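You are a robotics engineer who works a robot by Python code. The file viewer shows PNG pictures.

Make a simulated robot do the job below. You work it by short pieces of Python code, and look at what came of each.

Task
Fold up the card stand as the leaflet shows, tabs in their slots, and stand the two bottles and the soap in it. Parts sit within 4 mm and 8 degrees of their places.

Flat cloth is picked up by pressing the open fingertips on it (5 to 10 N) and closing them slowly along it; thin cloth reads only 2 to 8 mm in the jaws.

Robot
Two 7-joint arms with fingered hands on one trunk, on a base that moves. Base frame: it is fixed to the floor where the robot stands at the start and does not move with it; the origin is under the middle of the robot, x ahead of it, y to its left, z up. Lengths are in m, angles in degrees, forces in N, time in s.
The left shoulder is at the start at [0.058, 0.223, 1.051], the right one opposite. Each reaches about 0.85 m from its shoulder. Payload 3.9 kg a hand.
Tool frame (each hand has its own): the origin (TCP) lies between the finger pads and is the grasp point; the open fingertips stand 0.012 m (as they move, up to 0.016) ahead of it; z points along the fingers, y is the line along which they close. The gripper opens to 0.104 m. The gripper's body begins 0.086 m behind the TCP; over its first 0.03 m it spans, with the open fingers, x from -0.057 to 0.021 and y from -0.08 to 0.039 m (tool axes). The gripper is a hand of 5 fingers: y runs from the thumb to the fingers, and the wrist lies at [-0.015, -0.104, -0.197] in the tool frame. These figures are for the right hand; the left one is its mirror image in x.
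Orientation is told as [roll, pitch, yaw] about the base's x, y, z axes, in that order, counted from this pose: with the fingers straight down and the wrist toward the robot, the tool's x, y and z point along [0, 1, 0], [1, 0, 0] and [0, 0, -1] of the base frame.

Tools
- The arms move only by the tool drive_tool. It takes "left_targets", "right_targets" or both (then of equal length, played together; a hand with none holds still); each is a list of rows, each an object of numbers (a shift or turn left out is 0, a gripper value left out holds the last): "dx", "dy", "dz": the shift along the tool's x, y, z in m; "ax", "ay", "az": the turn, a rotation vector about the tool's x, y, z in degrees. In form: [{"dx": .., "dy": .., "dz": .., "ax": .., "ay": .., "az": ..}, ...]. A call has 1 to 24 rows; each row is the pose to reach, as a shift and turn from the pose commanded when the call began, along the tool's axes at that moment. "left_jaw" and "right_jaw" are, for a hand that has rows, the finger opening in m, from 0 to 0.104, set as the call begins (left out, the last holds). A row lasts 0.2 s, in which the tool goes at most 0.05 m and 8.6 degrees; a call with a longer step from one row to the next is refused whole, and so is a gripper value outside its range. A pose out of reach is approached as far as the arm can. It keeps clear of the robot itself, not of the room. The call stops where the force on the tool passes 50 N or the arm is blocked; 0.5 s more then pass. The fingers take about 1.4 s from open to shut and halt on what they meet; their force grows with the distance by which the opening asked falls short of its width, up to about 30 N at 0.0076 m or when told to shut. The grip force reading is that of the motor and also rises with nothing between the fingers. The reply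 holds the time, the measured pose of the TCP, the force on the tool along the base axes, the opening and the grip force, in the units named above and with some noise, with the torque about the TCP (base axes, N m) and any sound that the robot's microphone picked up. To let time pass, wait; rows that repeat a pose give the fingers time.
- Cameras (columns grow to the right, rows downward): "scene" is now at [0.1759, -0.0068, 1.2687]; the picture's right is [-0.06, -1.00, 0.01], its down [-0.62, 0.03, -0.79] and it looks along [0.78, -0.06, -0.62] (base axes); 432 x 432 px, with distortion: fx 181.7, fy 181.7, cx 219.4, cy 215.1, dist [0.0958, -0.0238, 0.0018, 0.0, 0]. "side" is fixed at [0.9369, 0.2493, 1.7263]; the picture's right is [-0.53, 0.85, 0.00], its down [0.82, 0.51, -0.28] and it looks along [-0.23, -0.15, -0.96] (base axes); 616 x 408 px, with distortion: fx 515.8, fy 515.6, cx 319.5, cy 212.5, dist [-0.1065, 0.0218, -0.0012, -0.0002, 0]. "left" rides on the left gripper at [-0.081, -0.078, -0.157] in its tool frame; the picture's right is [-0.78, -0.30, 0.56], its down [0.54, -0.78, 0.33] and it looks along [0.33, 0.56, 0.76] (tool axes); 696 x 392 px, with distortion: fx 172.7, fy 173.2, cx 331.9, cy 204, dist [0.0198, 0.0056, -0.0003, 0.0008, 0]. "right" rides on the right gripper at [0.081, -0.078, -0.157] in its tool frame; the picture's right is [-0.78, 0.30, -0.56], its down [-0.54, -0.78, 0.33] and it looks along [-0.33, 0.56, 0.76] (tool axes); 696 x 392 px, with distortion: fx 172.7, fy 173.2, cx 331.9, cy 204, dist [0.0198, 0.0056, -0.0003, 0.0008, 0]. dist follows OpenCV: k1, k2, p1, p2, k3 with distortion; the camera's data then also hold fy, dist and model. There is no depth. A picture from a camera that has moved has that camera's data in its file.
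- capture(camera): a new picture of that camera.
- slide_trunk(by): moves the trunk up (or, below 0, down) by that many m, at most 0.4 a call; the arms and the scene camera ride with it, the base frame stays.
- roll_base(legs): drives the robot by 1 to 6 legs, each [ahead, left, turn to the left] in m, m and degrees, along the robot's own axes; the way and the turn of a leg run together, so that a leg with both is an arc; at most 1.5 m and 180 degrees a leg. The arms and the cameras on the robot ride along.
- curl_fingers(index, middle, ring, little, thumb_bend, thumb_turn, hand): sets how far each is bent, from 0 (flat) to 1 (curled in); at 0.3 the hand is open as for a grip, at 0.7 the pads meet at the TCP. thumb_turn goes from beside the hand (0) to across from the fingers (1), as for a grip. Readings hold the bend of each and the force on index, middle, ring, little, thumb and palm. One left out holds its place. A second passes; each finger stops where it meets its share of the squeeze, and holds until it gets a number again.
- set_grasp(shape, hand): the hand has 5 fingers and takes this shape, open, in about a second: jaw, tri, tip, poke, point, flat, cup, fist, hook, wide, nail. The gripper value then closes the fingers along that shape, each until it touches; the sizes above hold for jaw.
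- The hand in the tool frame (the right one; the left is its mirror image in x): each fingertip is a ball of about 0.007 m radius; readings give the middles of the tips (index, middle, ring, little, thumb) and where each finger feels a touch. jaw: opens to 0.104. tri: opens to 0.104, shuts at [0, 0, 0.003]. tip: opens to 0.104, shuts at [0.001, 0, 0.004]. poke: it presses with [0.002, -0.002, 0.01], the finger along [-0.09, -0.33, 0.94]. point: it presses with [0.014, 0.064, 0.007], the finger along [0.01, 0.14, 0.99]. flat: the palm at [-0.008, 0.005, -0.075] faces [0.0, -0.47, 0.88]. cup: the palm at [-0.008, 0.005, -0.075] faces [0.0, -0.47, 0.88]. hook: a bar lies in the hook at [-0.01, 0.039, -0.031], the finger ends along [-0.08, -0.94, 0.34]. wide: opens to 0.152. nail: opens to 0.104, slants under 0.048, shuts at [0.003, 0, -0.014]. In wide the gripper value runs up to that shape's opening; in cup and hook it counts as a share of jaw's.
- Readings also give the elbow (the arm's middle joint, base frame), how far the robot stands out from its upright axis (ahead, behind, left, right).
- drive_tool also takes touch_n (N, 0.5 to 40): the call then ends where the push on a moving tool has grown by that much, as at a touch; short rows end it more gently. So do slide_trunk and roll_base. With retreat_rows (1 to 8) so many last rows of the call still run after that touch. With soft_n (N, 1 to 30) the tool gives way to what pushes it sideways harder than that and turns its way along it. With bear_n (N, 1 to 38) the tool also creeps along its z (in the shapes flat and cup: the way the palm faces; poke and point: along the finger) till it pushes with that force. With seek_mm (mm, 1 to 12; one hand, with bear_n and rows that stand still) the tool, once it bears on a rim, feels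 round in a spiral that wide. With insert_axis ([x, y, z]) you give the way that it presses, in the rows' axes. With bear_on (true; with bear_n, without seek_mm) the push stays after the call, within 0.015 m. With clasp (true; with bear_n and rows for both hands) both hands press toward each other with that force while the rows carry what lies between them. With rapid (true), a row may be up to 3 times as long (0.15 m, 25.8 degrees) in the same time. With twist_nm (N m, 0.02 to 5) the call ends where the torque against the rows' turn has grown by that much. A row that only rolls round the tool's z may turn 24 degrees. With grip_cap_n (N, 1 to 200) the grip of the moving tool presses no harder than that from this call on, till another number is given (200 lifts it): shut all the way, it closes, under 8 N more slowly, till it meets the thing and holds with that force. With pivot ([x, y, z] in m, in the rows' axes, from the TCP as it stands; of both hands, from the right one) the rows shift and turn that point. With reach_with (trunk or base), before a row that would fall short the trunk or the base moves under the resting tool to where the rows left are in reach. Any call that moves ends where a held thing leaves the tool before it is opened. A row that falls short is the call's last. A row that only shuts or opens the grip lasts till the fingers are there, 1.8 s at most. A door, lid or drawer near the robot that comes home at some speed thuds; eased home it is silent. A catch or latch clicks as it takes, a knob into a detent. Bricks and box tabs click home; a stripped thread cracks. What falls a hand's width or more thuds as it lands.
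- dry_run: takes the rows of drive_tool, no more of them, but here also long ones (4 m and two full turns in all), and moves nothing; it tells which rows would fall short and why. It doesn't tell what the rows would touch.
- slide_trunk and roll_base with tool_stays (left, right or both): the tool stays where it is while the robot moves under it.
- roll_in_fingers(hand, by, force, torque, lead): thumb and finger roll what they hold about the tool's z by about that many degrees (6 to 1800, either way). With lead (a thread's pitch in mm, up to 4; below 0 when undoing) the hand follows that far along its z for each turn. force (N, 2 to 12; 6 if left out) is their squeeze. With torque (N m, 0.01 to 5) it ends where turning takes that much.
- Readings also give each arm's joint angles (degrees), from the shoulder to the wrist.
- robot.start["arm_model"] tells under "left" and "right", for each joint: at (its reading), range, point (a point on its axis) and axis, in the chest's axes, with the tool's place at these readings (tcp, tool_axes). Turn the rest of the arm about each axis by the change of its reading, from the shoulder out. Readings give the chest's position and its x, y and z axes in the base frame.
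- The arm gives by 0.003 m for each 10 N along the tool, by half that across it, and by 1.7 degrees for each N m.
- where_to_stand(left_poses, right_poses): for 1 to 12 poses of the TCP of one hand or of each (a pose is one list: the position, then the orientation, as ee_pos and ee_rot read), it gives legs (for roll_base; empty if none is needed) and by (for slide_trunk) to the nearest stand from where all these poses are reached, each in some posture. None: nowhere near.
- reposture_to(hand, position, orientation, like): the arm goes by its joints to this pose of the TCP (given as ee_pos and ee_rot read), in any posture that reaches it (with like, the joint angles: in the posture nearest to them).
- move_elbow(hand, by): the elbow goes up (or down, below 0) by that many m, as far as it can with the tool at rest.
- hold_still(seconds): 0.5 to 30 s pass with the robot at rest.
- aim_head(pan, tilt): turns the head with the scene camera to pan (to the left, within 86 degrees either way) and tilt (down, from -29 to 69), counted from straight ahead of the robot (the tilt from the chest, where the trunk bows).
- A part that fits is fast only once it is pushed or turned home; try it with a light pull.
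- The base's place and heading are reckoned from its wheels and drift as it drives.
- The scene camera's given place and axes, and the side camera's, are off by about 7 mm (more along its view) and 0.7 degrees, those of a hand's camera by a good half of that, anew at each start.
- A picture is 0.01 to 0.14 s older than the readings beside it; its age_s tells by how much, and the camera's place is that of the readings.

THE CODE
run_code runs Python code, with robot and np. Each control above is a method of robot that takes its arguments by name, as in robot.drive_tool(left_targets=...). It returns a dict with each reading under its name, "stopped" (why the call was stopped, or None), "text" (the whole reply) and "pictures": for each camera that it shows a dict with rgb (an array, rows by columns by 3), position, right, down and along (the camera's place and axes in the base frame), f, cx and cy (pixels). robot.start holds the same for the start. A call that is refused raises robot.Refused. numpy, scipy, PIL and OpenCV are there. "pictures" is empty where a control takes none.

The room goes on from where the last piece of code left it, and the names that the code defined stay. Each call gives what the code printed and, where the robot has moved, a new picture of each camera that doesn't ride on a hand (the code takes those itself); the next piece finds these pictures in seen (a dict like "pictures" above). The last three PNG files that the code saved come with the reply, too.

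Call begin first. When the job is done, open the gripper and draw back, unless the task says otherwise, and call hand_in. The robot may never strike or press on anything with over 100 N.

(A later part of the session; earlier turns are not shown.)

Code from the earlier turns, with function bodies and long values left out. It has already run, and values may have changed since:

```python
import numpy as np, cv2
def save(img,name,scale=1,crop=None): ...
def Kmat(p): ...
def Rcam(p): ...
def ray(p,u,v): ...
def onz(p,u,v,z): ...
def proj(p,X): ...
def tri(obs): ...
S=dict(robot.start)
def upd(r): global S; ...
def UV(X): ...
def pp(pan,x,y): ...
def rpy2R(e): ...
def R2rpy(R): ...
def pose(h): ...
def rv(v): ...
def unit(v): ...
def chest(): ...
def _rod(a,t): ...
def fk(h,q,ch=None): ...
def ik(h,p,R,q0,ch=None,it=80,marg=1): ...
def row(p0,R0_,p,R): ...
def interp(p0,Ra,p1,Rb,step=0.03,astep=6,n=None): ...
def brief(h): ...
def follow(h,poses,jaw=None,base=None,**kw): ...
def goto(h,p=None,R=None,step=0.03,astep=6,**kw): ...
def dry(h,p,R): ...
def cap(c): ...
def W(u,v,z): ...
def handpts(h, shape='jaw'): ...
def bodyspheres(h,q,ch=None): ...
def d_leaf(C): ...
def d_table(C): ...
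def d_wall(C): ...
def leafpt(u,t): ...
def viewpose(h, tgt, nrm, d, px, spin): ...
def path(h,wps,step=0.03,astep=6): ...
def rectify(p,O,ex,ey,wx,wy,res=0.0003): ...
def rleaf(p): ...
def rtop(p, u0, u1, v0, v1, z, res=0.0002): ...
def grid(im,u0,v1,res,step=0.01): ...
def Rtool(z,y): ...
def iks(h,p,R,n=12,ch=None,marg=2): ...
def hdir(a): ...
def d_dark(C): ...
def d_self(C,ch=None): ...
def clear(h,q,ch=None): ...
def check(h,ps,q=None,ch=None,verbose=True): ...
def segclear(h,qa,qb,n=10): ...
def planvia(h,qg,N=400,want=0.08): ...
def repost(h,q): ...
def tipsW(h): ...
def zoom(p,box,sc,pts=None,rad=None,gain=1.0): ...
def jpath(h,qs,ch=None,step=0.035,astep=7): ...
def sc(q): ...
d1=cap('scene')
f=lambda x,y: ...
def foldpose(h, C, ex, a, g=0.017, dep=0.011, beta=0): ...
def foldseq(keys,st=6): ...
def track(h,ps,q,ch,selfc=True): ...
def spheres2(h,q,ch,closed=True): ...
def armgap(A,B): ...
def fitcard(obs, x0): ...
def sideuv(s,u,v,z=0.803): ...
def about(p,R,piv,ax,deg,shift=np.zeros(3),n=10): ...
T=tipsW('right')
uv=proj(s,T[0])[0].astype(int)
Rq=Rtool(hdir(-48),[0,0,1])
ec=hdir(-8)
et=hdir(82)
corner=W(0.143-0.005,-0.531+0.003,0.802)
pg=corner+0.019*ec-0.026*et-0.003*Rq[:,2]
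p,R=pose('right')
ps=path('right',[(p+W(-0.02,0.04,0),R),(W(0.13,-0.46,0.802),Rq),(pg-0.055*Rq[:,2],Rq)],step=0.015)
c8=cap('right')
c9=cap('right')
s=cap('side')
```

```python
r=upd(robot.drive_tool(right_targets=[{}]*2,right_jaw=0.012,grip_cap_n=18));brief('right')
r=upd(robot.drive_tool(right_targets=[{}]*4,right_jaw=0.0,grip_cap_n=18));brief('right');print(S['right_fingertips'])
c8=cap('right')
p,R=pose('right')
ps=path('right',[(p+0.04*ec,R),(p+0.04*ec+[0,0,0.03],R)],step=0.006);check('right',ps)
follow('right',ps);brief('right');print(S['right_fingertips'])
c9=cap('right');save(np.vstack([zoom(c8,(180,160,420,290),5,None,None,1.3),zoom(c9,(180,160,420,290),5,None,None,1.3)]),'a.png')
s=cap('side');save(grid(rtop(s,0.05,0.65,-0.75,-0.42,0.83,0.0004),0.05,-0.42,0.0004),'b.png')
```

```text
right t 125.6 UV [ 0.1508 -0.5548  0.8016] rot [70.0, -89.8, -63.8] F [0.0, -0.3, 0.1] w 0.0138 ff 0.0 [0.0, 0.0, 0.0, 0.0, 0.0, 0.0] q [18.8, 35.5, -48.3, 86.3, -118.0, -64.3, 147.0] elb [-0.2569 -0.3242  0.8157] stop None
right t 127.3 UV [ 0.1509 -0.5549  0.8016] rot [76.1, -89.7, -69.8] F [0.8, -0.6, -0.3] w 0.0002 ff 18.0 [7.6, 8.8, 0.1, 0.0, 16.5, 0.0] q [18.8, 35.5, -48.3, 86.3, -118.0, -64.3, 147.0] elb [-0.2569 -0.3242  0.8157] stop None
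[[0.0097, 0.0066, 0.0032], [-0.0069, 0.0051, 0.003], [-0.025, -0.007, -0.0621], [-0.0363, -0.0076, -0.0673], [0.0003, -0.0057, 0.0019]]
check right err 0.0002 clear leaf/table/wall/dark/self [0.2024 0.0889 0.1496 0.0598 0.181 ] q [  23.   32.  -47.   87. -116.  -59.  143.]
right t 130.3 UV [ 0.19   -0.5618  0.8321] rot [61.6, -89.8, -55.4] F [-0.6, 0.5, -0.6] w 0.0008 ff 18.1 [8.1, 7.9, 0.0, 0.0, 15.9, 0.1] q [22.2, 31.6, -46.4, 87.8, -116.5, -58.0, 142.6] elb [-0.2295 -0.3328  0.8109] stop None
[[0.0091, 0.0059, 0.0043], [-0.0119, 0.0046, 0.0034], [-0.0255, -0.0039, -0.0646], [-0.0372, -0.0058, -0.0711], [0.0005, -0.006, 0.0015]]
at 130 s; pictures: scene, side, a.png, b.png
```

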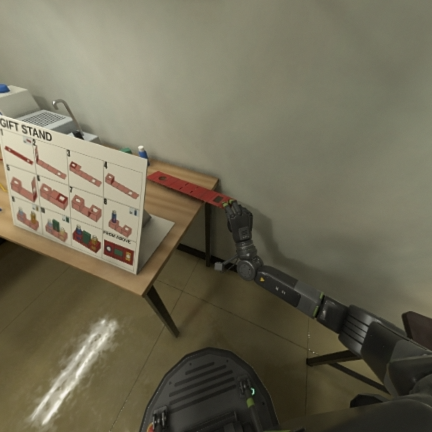

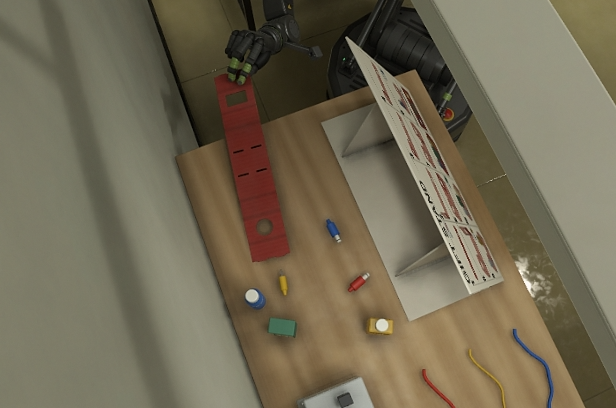

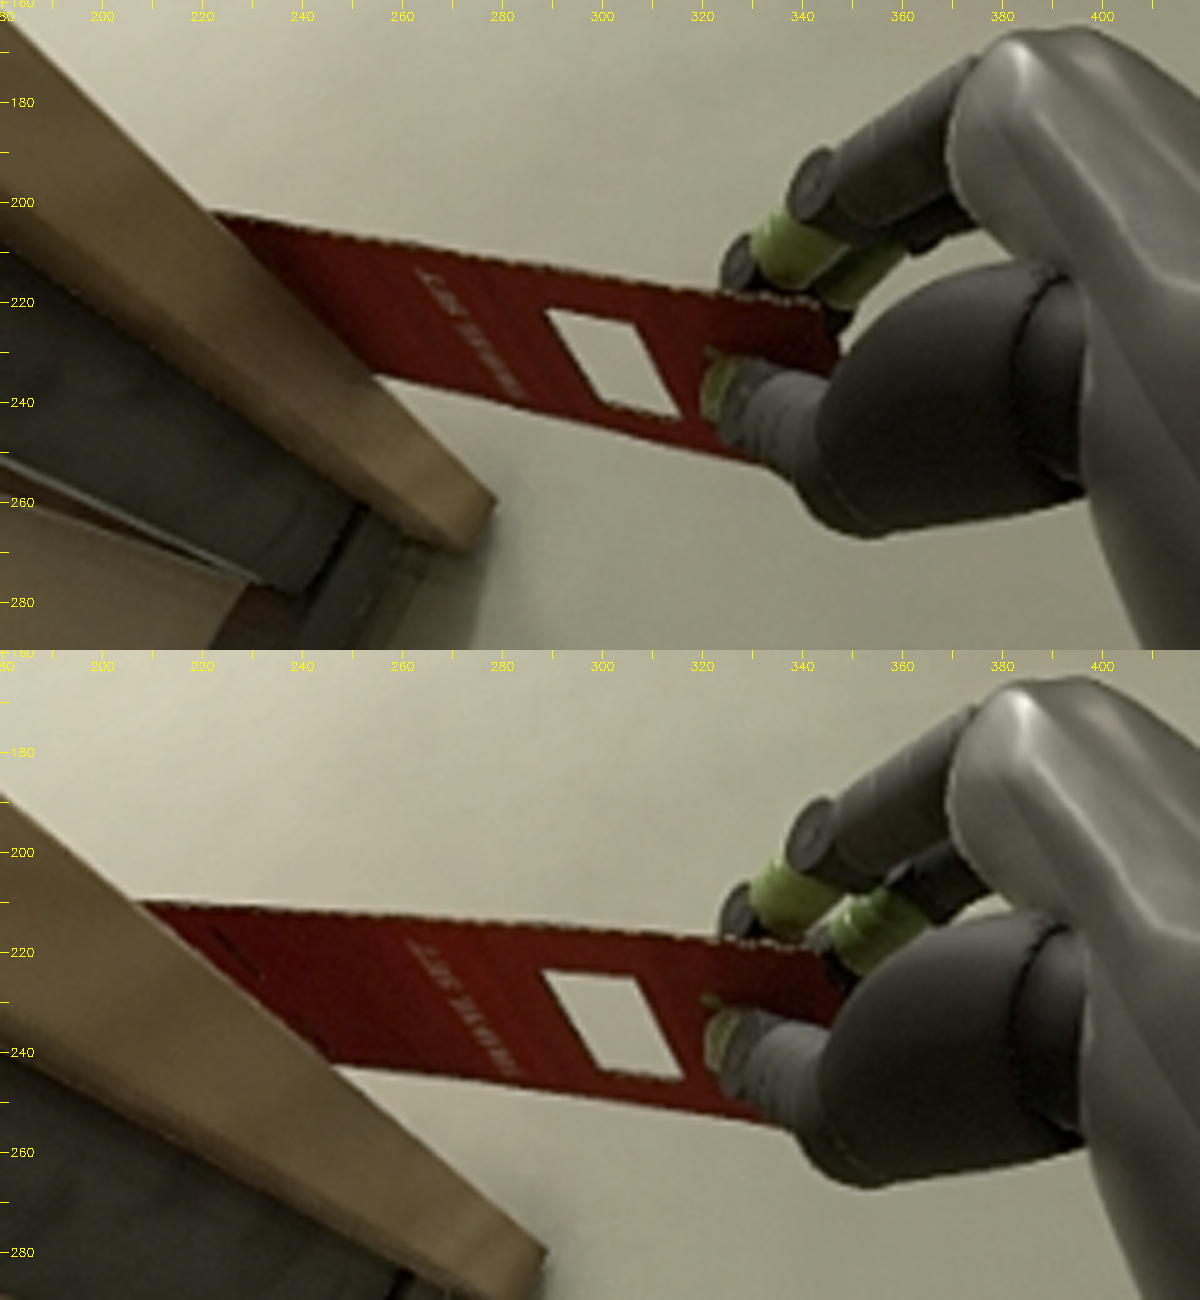

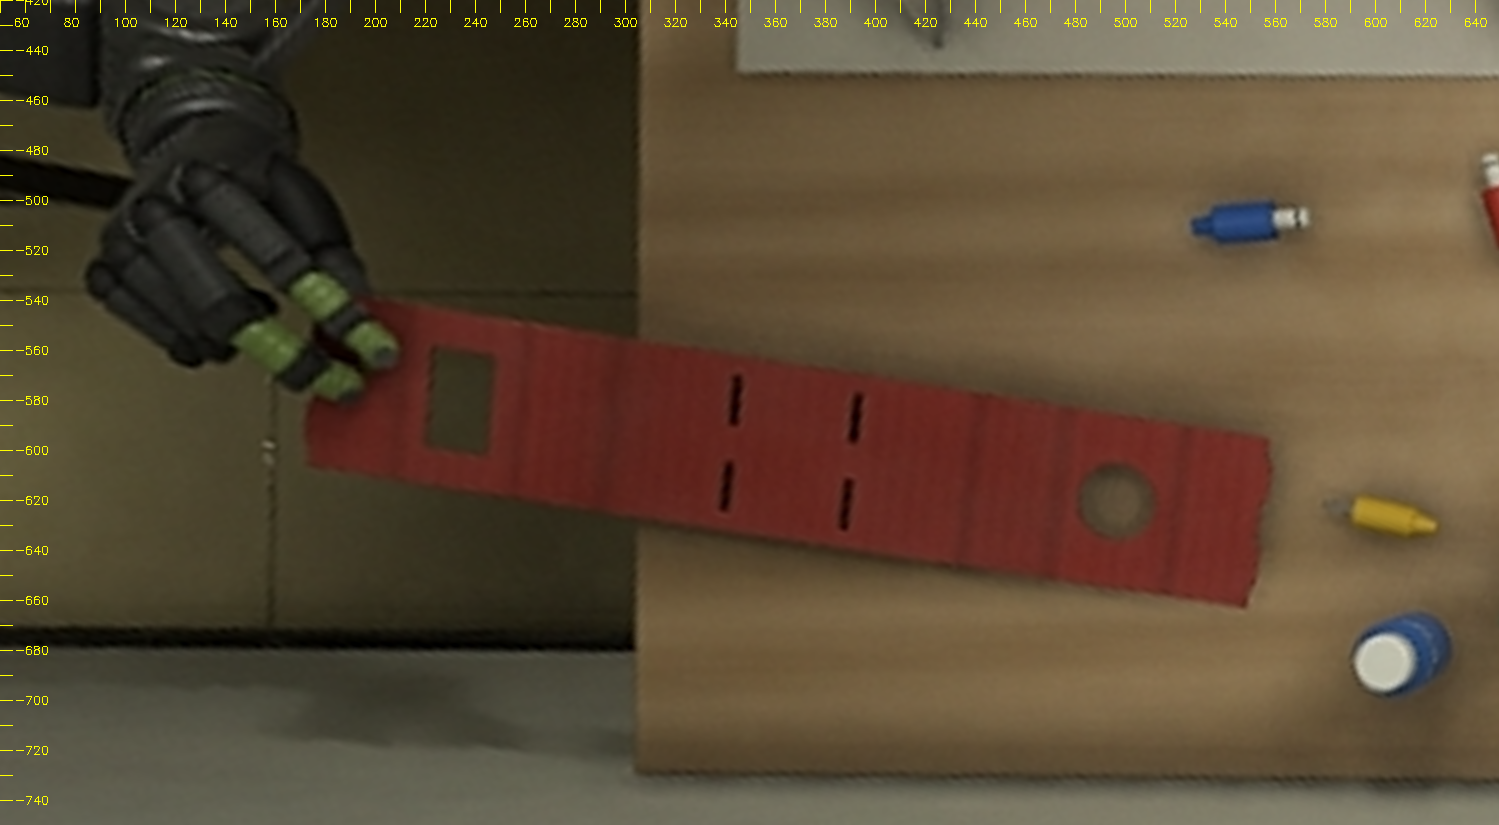

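```python
p,R=pose('right')
ax=unit(-et*20-ec*7)
ps=about(p,R,p,ax,21,[0,0,0.0],10);em,cm,q=check('right',ps)
if em<0.003 and cm.min()>0.01:
    follow('right',ps);brief('right');print(S['right_fingertips'])
    c8=cap('right')
    upd(robot.hold_still(seconds=12));brief('right');print(S['right_fingertips'])
    c9=cap('right');save(np.vstack([zoom(c8,(120,160,420,290),5,None,None,1.3),zoom(c9,(120,160,420,290),5,None,None,1.3)]),'a.png')
```

```text
check right err 0.0 clear leaf/table/wall/dark/self [0.201  0.0706 0.1493 0.0788 0.1493] q [  30.   20.  -50.   62. -128.  -85.  161.]
right t 132.6 UV [ 0.1902 -0.5615  0.8314] rot [159.0, -69.2, -152.4] F [-0.2, -0.6, -0.3] w 0.0 ff 18.2 [8.3, 7.6, 0.0, 0.1, 16.0, 0.1] q [29.9, 20.6, -50.1, 62.9, -127.8, -84.6, 161.2] elb [-0.1566 -0.3342  0.8012] stop None
[[0.0076, 0.0051, 0.0033], [-0.0119, 0.0046, 0.0034], [-0.0255, -0.0039, -0.0646], [-0.0372, -0.0058, -0.0711], [-0.0014, -0.0058, 0.0011]]
right t 144.6 UV [ 0.19   -0.5618  0.8315] rot [158.7, -69.2, -152.4] F [-0.1, 1.4, -0.1] w 0.0 ff 18.6 [7.5, 7.4, 0.0, 0.0, 15.1, 0.0] q [29.8, 20.7, -50.1, 63.0, -127.7, -84.5, 161.1] elb [-0.1566 -0.3342  0.8012] stop None
[[0.008, 0.0056, 0.0046], [-0.0102, 0.0032, 0.0031], [-0.0255, -0.0039, -0.0646], [-0.0372, -0.0058, -0.0711], [0.0001, -0.0053, 0.0022]]
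at 145 s; pictures: scene, side, a.png
```

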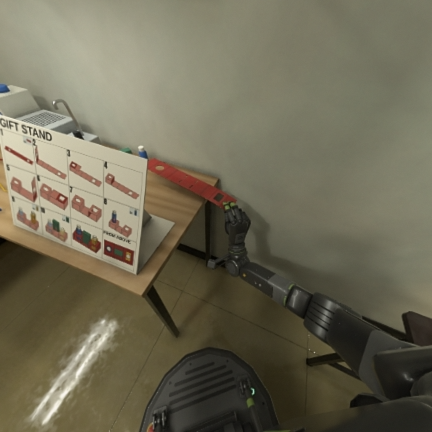

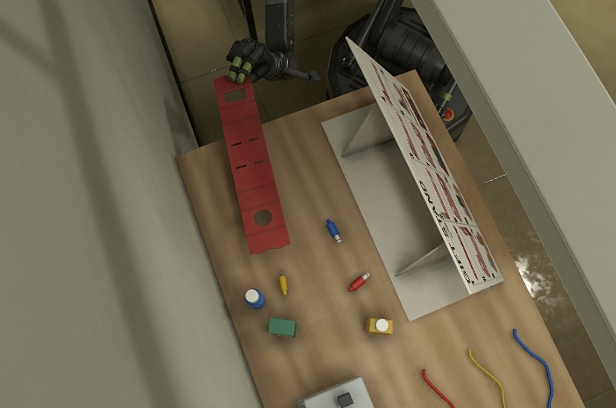

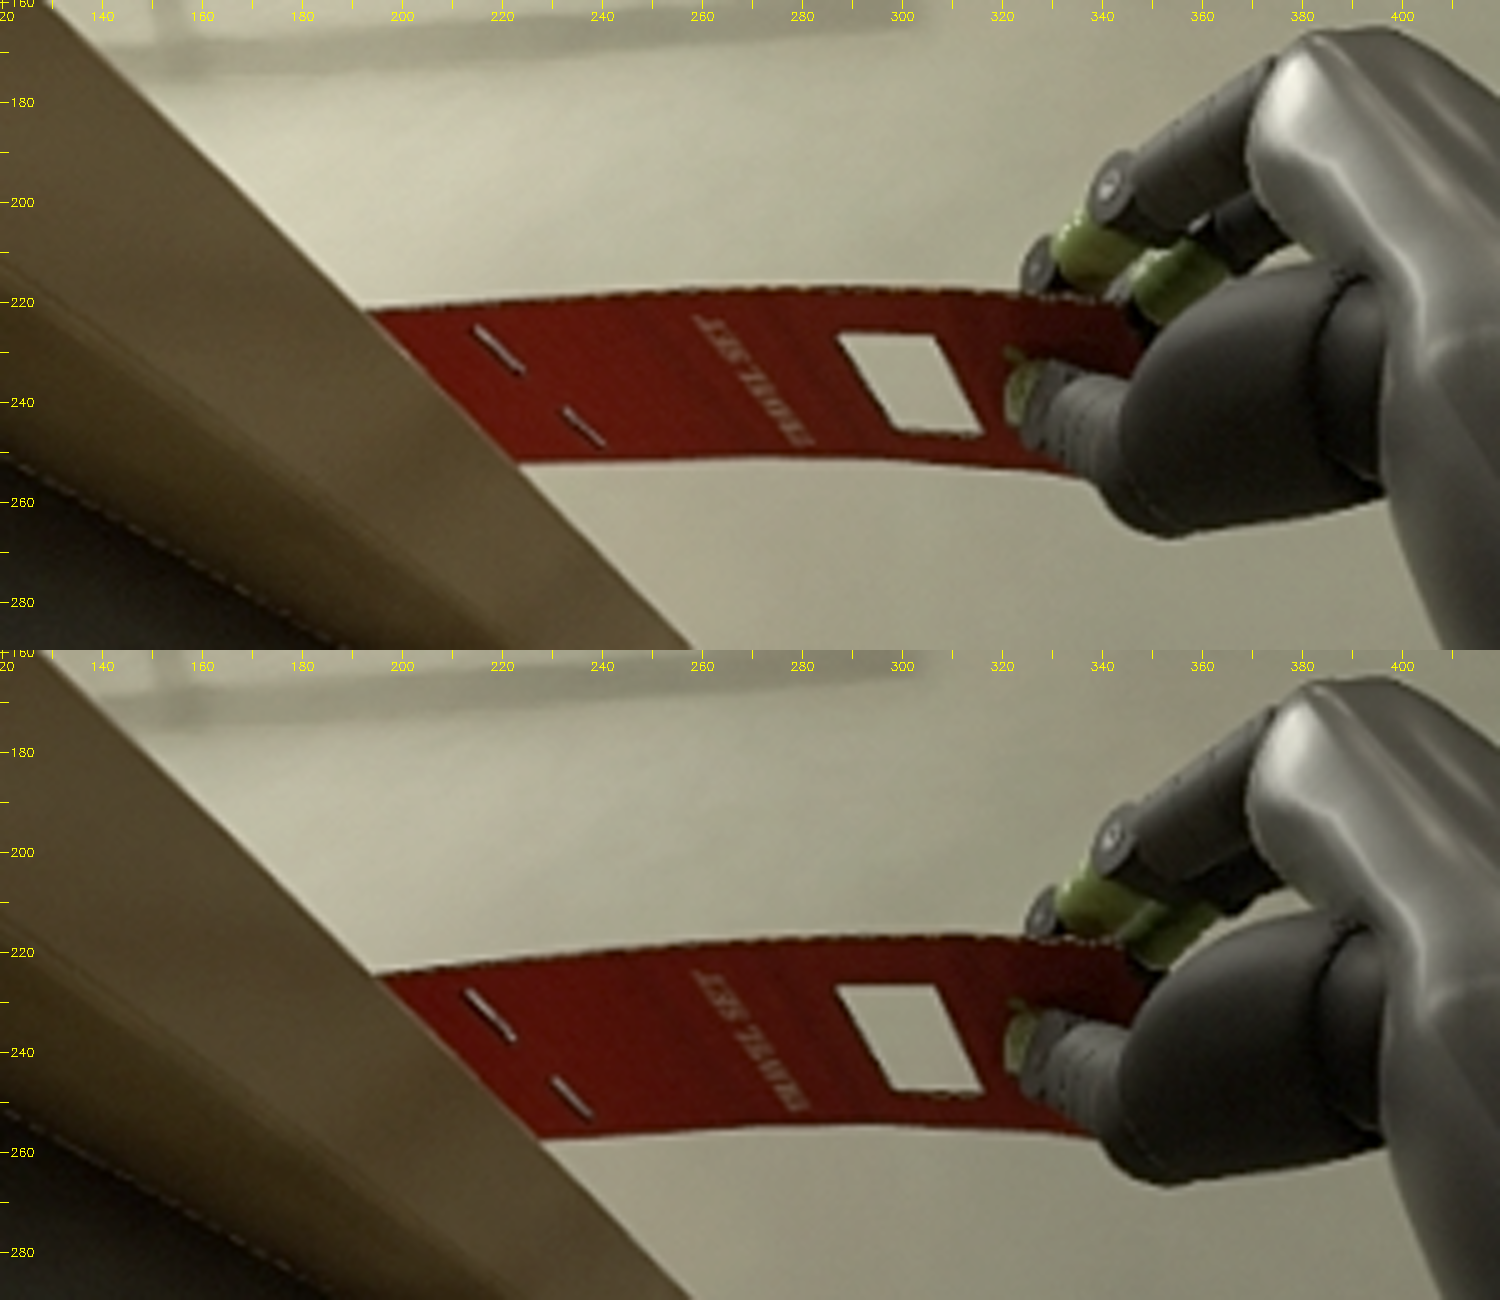

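```python
p,R=pose('right');Rc=R.copy()
ps=path('right',[(W(0.17,-0.555,0.90),R),(W(0.045,-0.50,0.93),R)],step=0.015);em,cm,q=check('right',ps)
if em<0.003 and cm.min()>0.02:
    follow('right',ps);brief('right');print(S['right_fingertips'])
    r=upd(robot.slide_trunk(by=0.12));brief('right');brief('left');print(S['right_fingertips'])
    c9=cap('right');save(zoom(c9,(20,120,420,330),3.5,None,None,1.3),'a.png')
```

```text
check right err 0.0 clear leaf/table/wall/dark/self [0.1893 0.0747 0.1575 0.0474 0.1566] q [   7.   48.  -41.  109. -120.  -81.  148.]
right t 148.7 UV [ 0.0454 -0.5009  0.9306] rot [158.9, -69.1, -152.3] F [0.1, -0.2, -0.8] w 0.0 ff 18.2 [6.9, 8.2, 0.1, 0.0, 15.3, 0.1] q [6.8, 48.3, -40.7, 109.0, -120.2, -80.1, 148.1] elb [-0.3344 -0.3158  0.8535] stop None
[[0.0083, 0.0045, 0.0045], [-0.0085, 0.0046, 0.004], [-0.0255, -0.0039, -0.0646], [-0.0372, -0.0058, -0.0711], [-0.0009, -0.0064, 0.0022]]
right t 150.7 UV [ 0.0451 -0.4996  1.0483] rot [158.2, -68.8, -151.8] F [0.6, -0.2, 0.2] w 0.0 ff 17.2 [6.9, 8.4, 0.0, 0.1, 15.3, 0.0] q [8.0, 46.7, -45.3, 102.8, -117.9, -81.2, 149.6] elb [-0.331  -0.311   0.9777] stop None
left t 150.7 UV [0.6772 0.0444 1.2406] rot [1.7, -40.7, 31.3] F [-0.3, -0.3, 0.2] w 0.1037 ff 0.0 [0.0, 0.0, 0.1, 0.0, 0.1, 0.0] q [64.8, 120.5, -50.8, 126.4, 42.3, -46.7, 69.4] elb [0.3442 0.3953 1.2884] stop None
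[[0.0083, 0.0045, 0.0045], [-0.0085, 0.0046, 0.004], [-0.0255, -0.0039, -0.0646], [-0.0372, -0.0058, -0.0711], [-0.0009, -0.0064, 0.0022]]
at 151 s; pictures: scene, side, a.png
```

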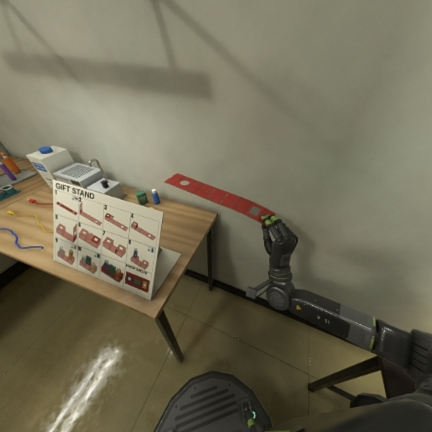

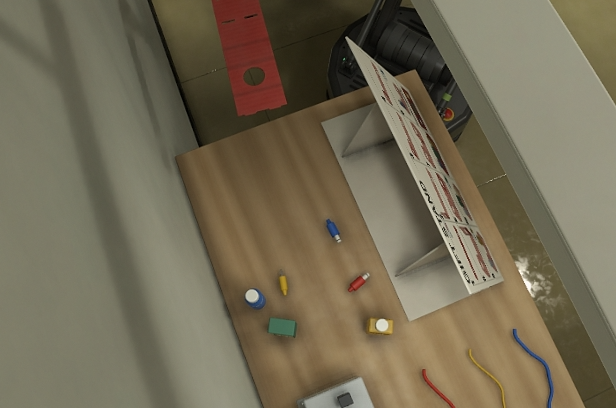

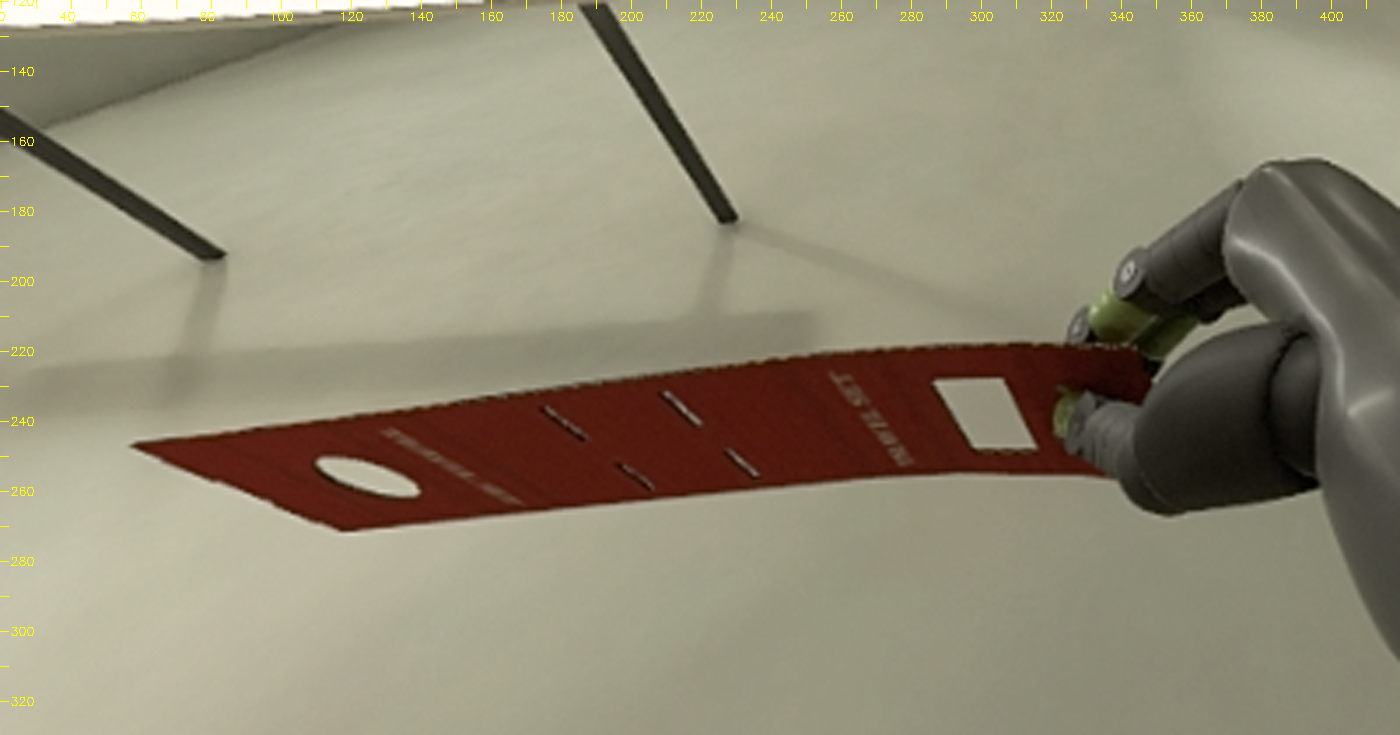

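```python
def basepose():
    x,y,h=S['robot x, y, heading'];return np.array([x,y,0.]),h
def roll_to(u=None,v=None,head=None,**kw):
    # head in the UV frame; one leg, either a shift or a turn
    b,h=basepose()
    if head is not None:
        leg=[0,0,float((head+54.4-h+180)%360-180)]
    else:
        d=rv([0,0,-h])@(W(u,v,0)-b);leg=[float(d[0]),float(d[1]),0]
    r=upd(robot.roll_base(legs=[leg],**kw));b,h=basepose()
    print('roll',np.round(leg,3),r['stopped'],UV(b),round(h-54.4,1),'t',S['clock']);return r
r=roll_to(head=-85);print(S['right_finger forces'],S['right_fingertips'][:2])
if not r['stopped']:
    r=roll_to(0.17,0.30);print(S['right_finger forces'],S['right_fingertips'][:2])
c9=cap('right');save(zoom(c9,(20,120,420,330),3.5,None,None,1.3),'a.png')
```

```text
roll [  0.    0.  -31.3] None [ 0.001  -0.0009  0.    ] -85.8 t 152.6
[7.0, 8.3, 0.0, 0.0, 15.2, 0.0] [[0.0083, 0.0045, 0.0045], [-0.0085, 0.0046, 0.004]]
roll [-0.288  0.191  0.   ] None [0.161  0.2979 0.    ] -85.5 t 155.4
[7.0, 6.0, 0.0, 0.1, 13.1, 0.0] [[0.0085, 0.0058, 0.0034], [-0.0087, 0.0055, 0.0039]]
at 156 s; pictures: scene, side, a.png
```

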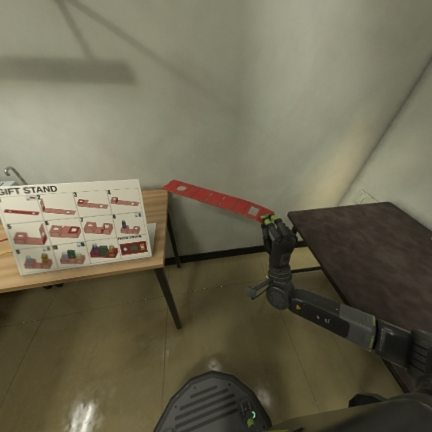

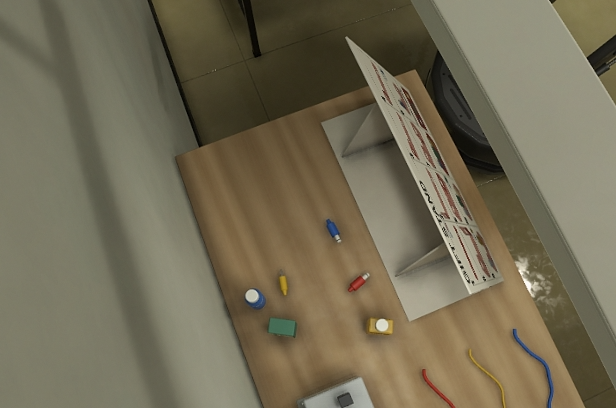

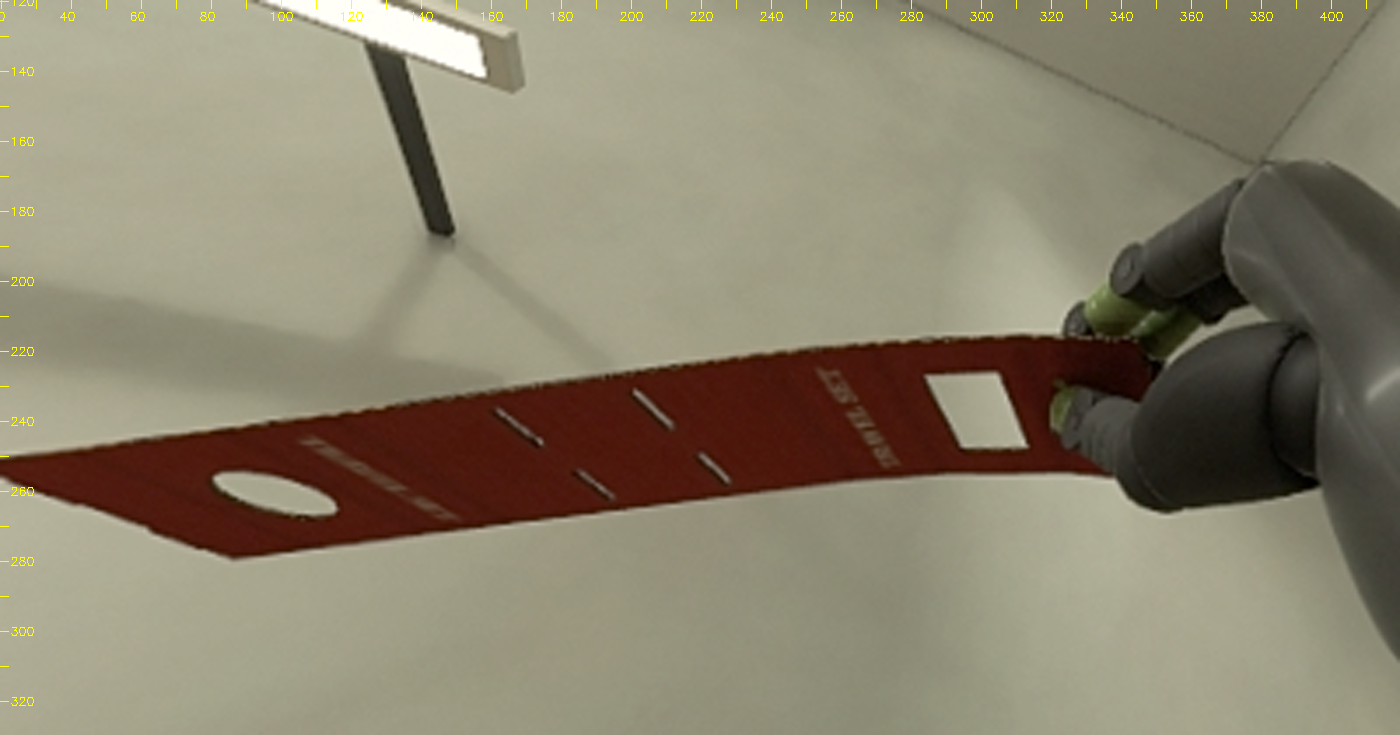

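```python
r=roll_to(head=-110,touch_n=25);print(S['right_finger forces'],S['right_fingertips'][:2])
c9=cap('right');save(zoom(c9,(0,120,420,330),3.5,None,None,1.3),'a.png');brief('right')
```

```text
roll [  0.    0.  -24.5] None [0.1647 0.2985 0.    ] -110.6 t 159.4
[7.1, 7.5, 0.0, 0.0, 14.7, 0.1] [[0.0088, 0.0059, 0.0035], [-0.0099, 0.0052, 0.0033]]
right t 159.4 UV [-0.2298 -0.0144  1.049 ] rot [158.2, -68.6, 151.8] F [-0.6, 0.6, -0.6] w 0.0008 ff 17.9 [7.1, 7.5, 0.0, 0.0, 14.7, 0.1] q [8.0, 46.8, -45.3, 103.0, -117.9, -81.1, 149.6] elb [-0.2814  0.4009  0.9785] stop None
at 159 s; pictures: scene, side, a.png
```

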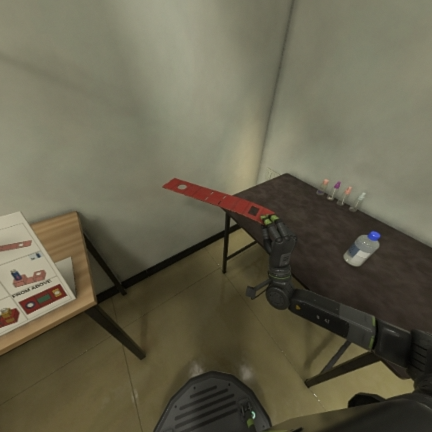

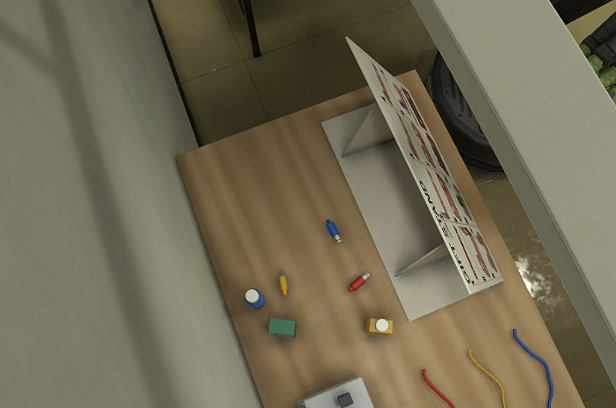

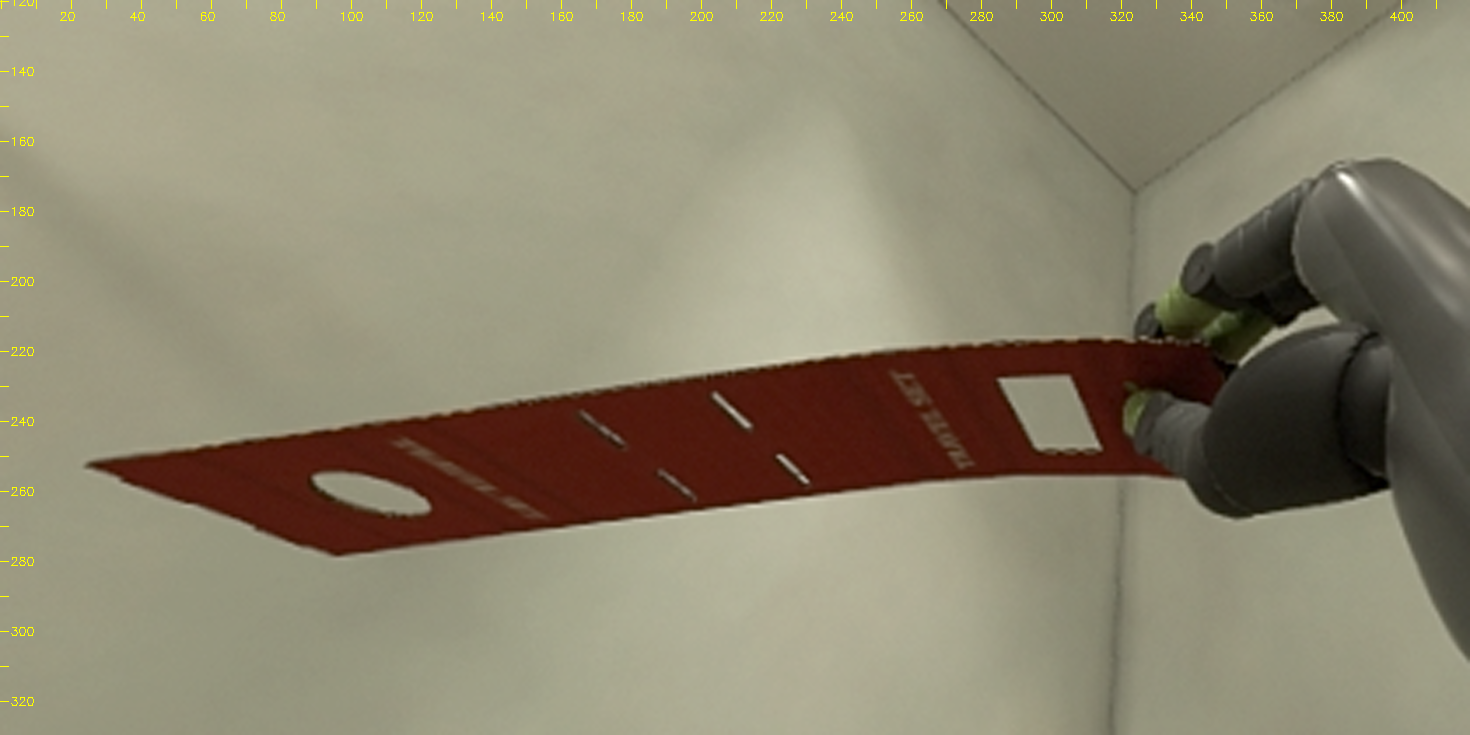

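```python
r=roll_to(head=-160,touch_n=25);print(S['right_finger forces'],S['right_fingertips'][:2])
e1=cap('scene')
if not r['stopped']:
    r=roll_to(0.18,0.50,touch_n=25);print(S['right_finger forces'],S['right_fingertips'][:2])
c9=cap('right');save(zoom(c9,(0,120,420,330),3.5,None,None,1.3),'a.png');brief('right')
r=upd(robot.aim_head(pan=-10,tilt=50));e2=cap('scene');save(zoom(e2,(0,0,432,432),3.2),'b.png')
```

```text
roll [  0.    0.  -49.4] None [0.1629 0.3015 0.    ] -159.7 t 166.7
[7.3, 8.4, 0.0, 0.0, 15.8, 0.1] [[0.0096, 0.0051, 0.0032], [-0.0095, 0.0047, 0.0031]]
roll [-0.085 -0.18   0.   ] None [0.1822 0.4924 0.    ] -160.3 t 171.1
[8.0, 8.4, 0.0, 0.1, 16.6, 0.1] [[0.0098, 0.0045, 0.0029], [-0.0095, 0.0047, 0.0031]]
right t 171.1 UV [-0.3121  0.5906  1.0498] rot [158.1, -68.7, 102.1] F [0.0, 0.0, 0.7] w 0.0 ff 17.9 [8.0, 8.4, 0.0, 0.1, 16.6, 0.1] q [8.0, 46.8, -45.3, 102.9, -117.9, -81.1, 149.6] elb [-0.0297  0.8972  0.9805] stop None
at 172 s; pictures: scene, side, a.png, b.png
```

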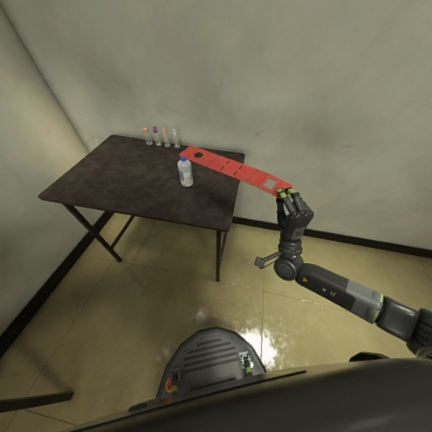

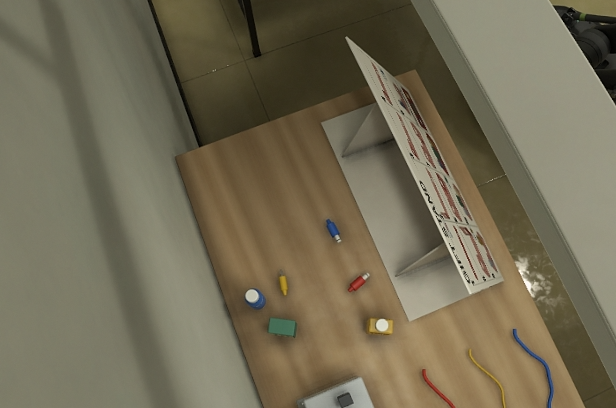

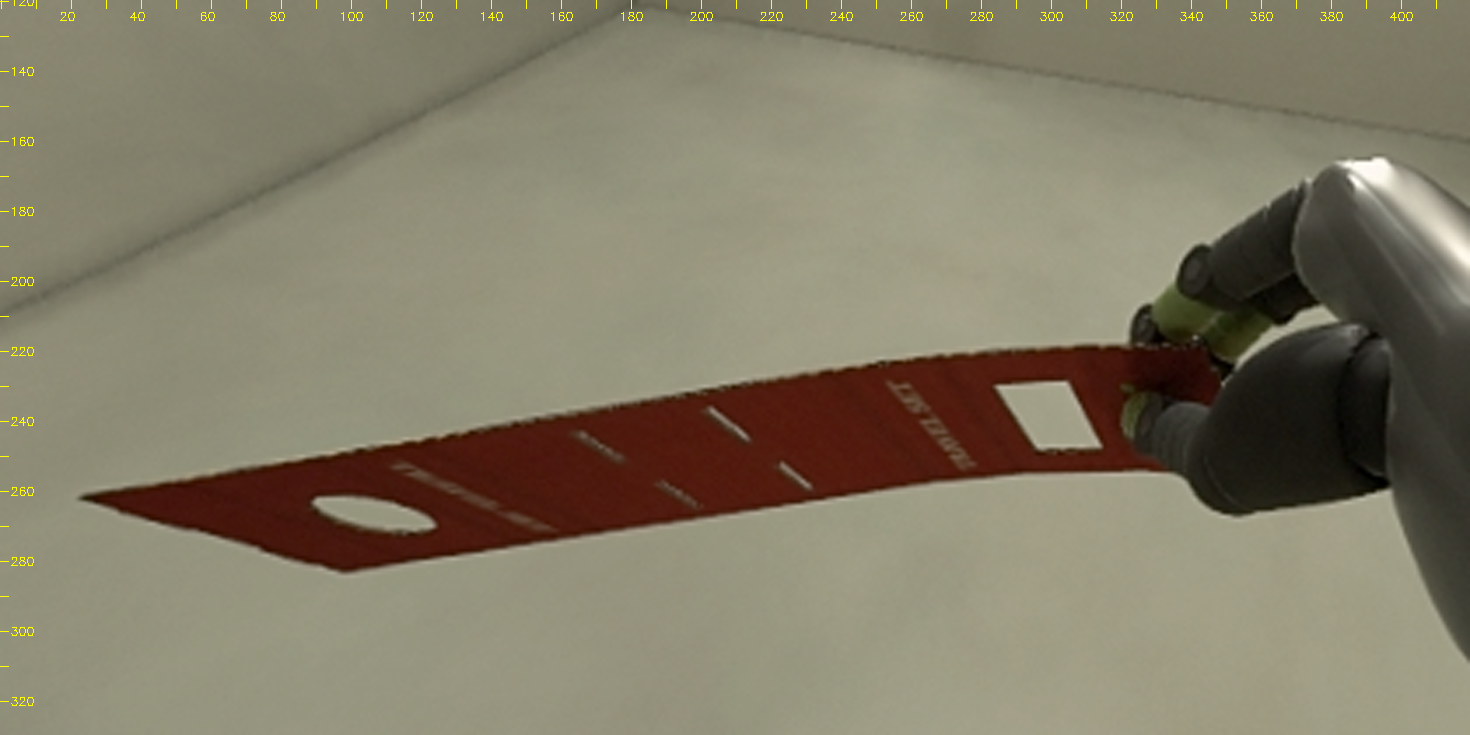

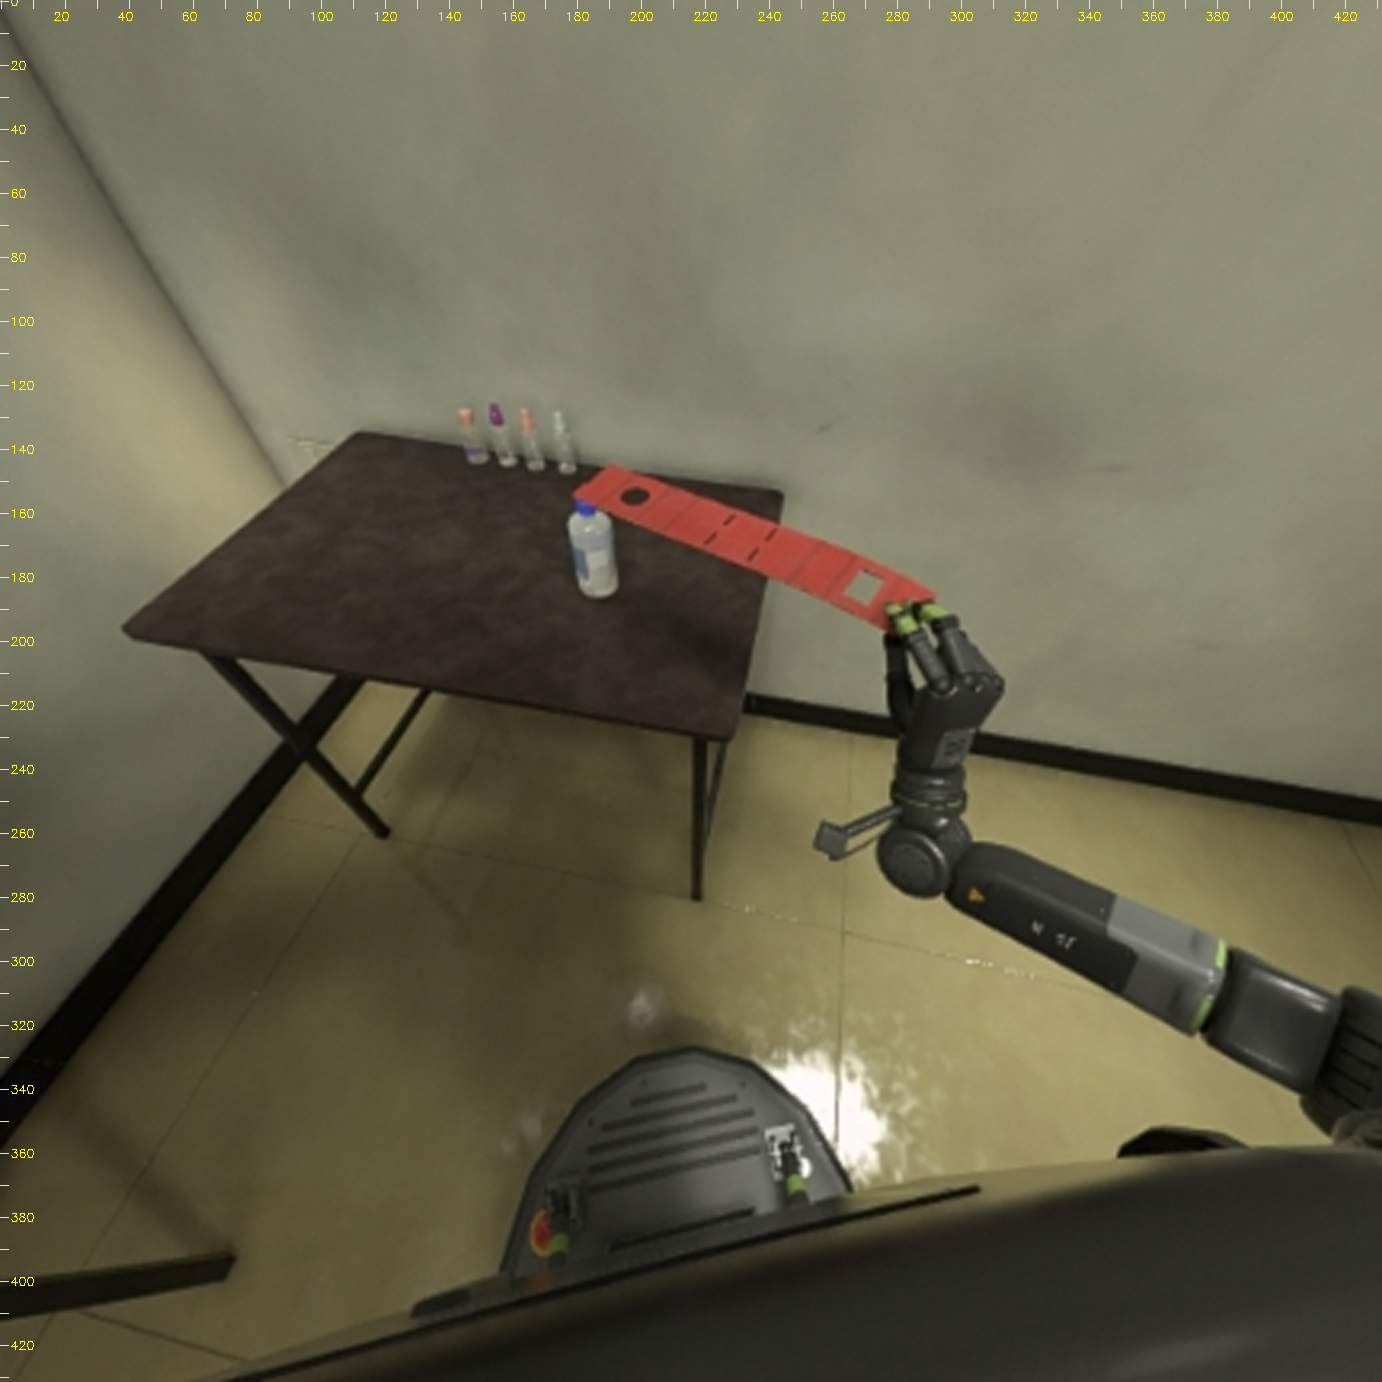

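```python
save(zoom(e1,(100,100,432,332),4.2,None,None,1.4),'a.png')
for z in(0.72,0.74):
    print(z,[UV(onz(e2,*x,z)).round(3).tolist() for x in[(36.5,196),(229,231.5),(244.5,153),(111,134.5),(186,181)]])
print(UV(tri([(e2,229,231.5),(d1,*f(1462,640))])[0]),UV(tri([(e2,36.5,196),(d1,*f(966,533))])[0]),UV(tri([(e2,244.5,153),(d1,*f(1363,397))])[0]),UV(tri([(e2,182.5,157),(d1,*f(1295,431))])[0]))
for n,o in[('near round',[(e2,178.5,154),(c9,22.5,262)]),('far round',[(e2,191,144.5),(c9,98.5,283)]),('hole',[(e2,198,154.5),(c9,106.5,266.5)]),('slot',[(e2,235,173),(c9,207.5,241)]),('slot',[(e2,240.3,166.7),(c9,227,255.5)]),('rect',[(e2,269.5,183),(c9,298,238.5)])]:
    X,e=tri(o);print(n,UV(X),e)
```

```text
0.72 [[-0.413, -0.533, 0.72], [-0.363, 0.444, 0.72], [-1.007, 0.457, 0.72], [-1.049, -0.51, 0.72], [-0.665, 0.152, 0.72]]
0.74 [[-0.398, -0.503, 0.74], [-0.349, 0.445, 0.74], [-0.975, 0.457, 0.74], [-1.015, -0.482, 0.74], [-0.642, 0.162, 0.74]]
[-0.3463  0.444   0.7402] [-0.3545 -0.4393  0.7854] [-0.9506  0.4566  0.7497] [-0.6075  0.1784  0.9098]
near round [-0.4226  0.2471  1.0548] [0.001 0.001]
far round [-0.4868  0.2743  1.0564] [0.0019 0.0019]
hole [-0.4313  0.3137  1.056 ] [0.0016 0.0016]
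slot [-0.354   0.4497  1.0565] [0.0012 0.0012]
slot [-0.3866  0.4631  1.0579] [0.0019 0.0019]
rect [-0.3277  0.5533  1.0538] [0.0001 0.0001]
at 172 s; pictures: a.png
```

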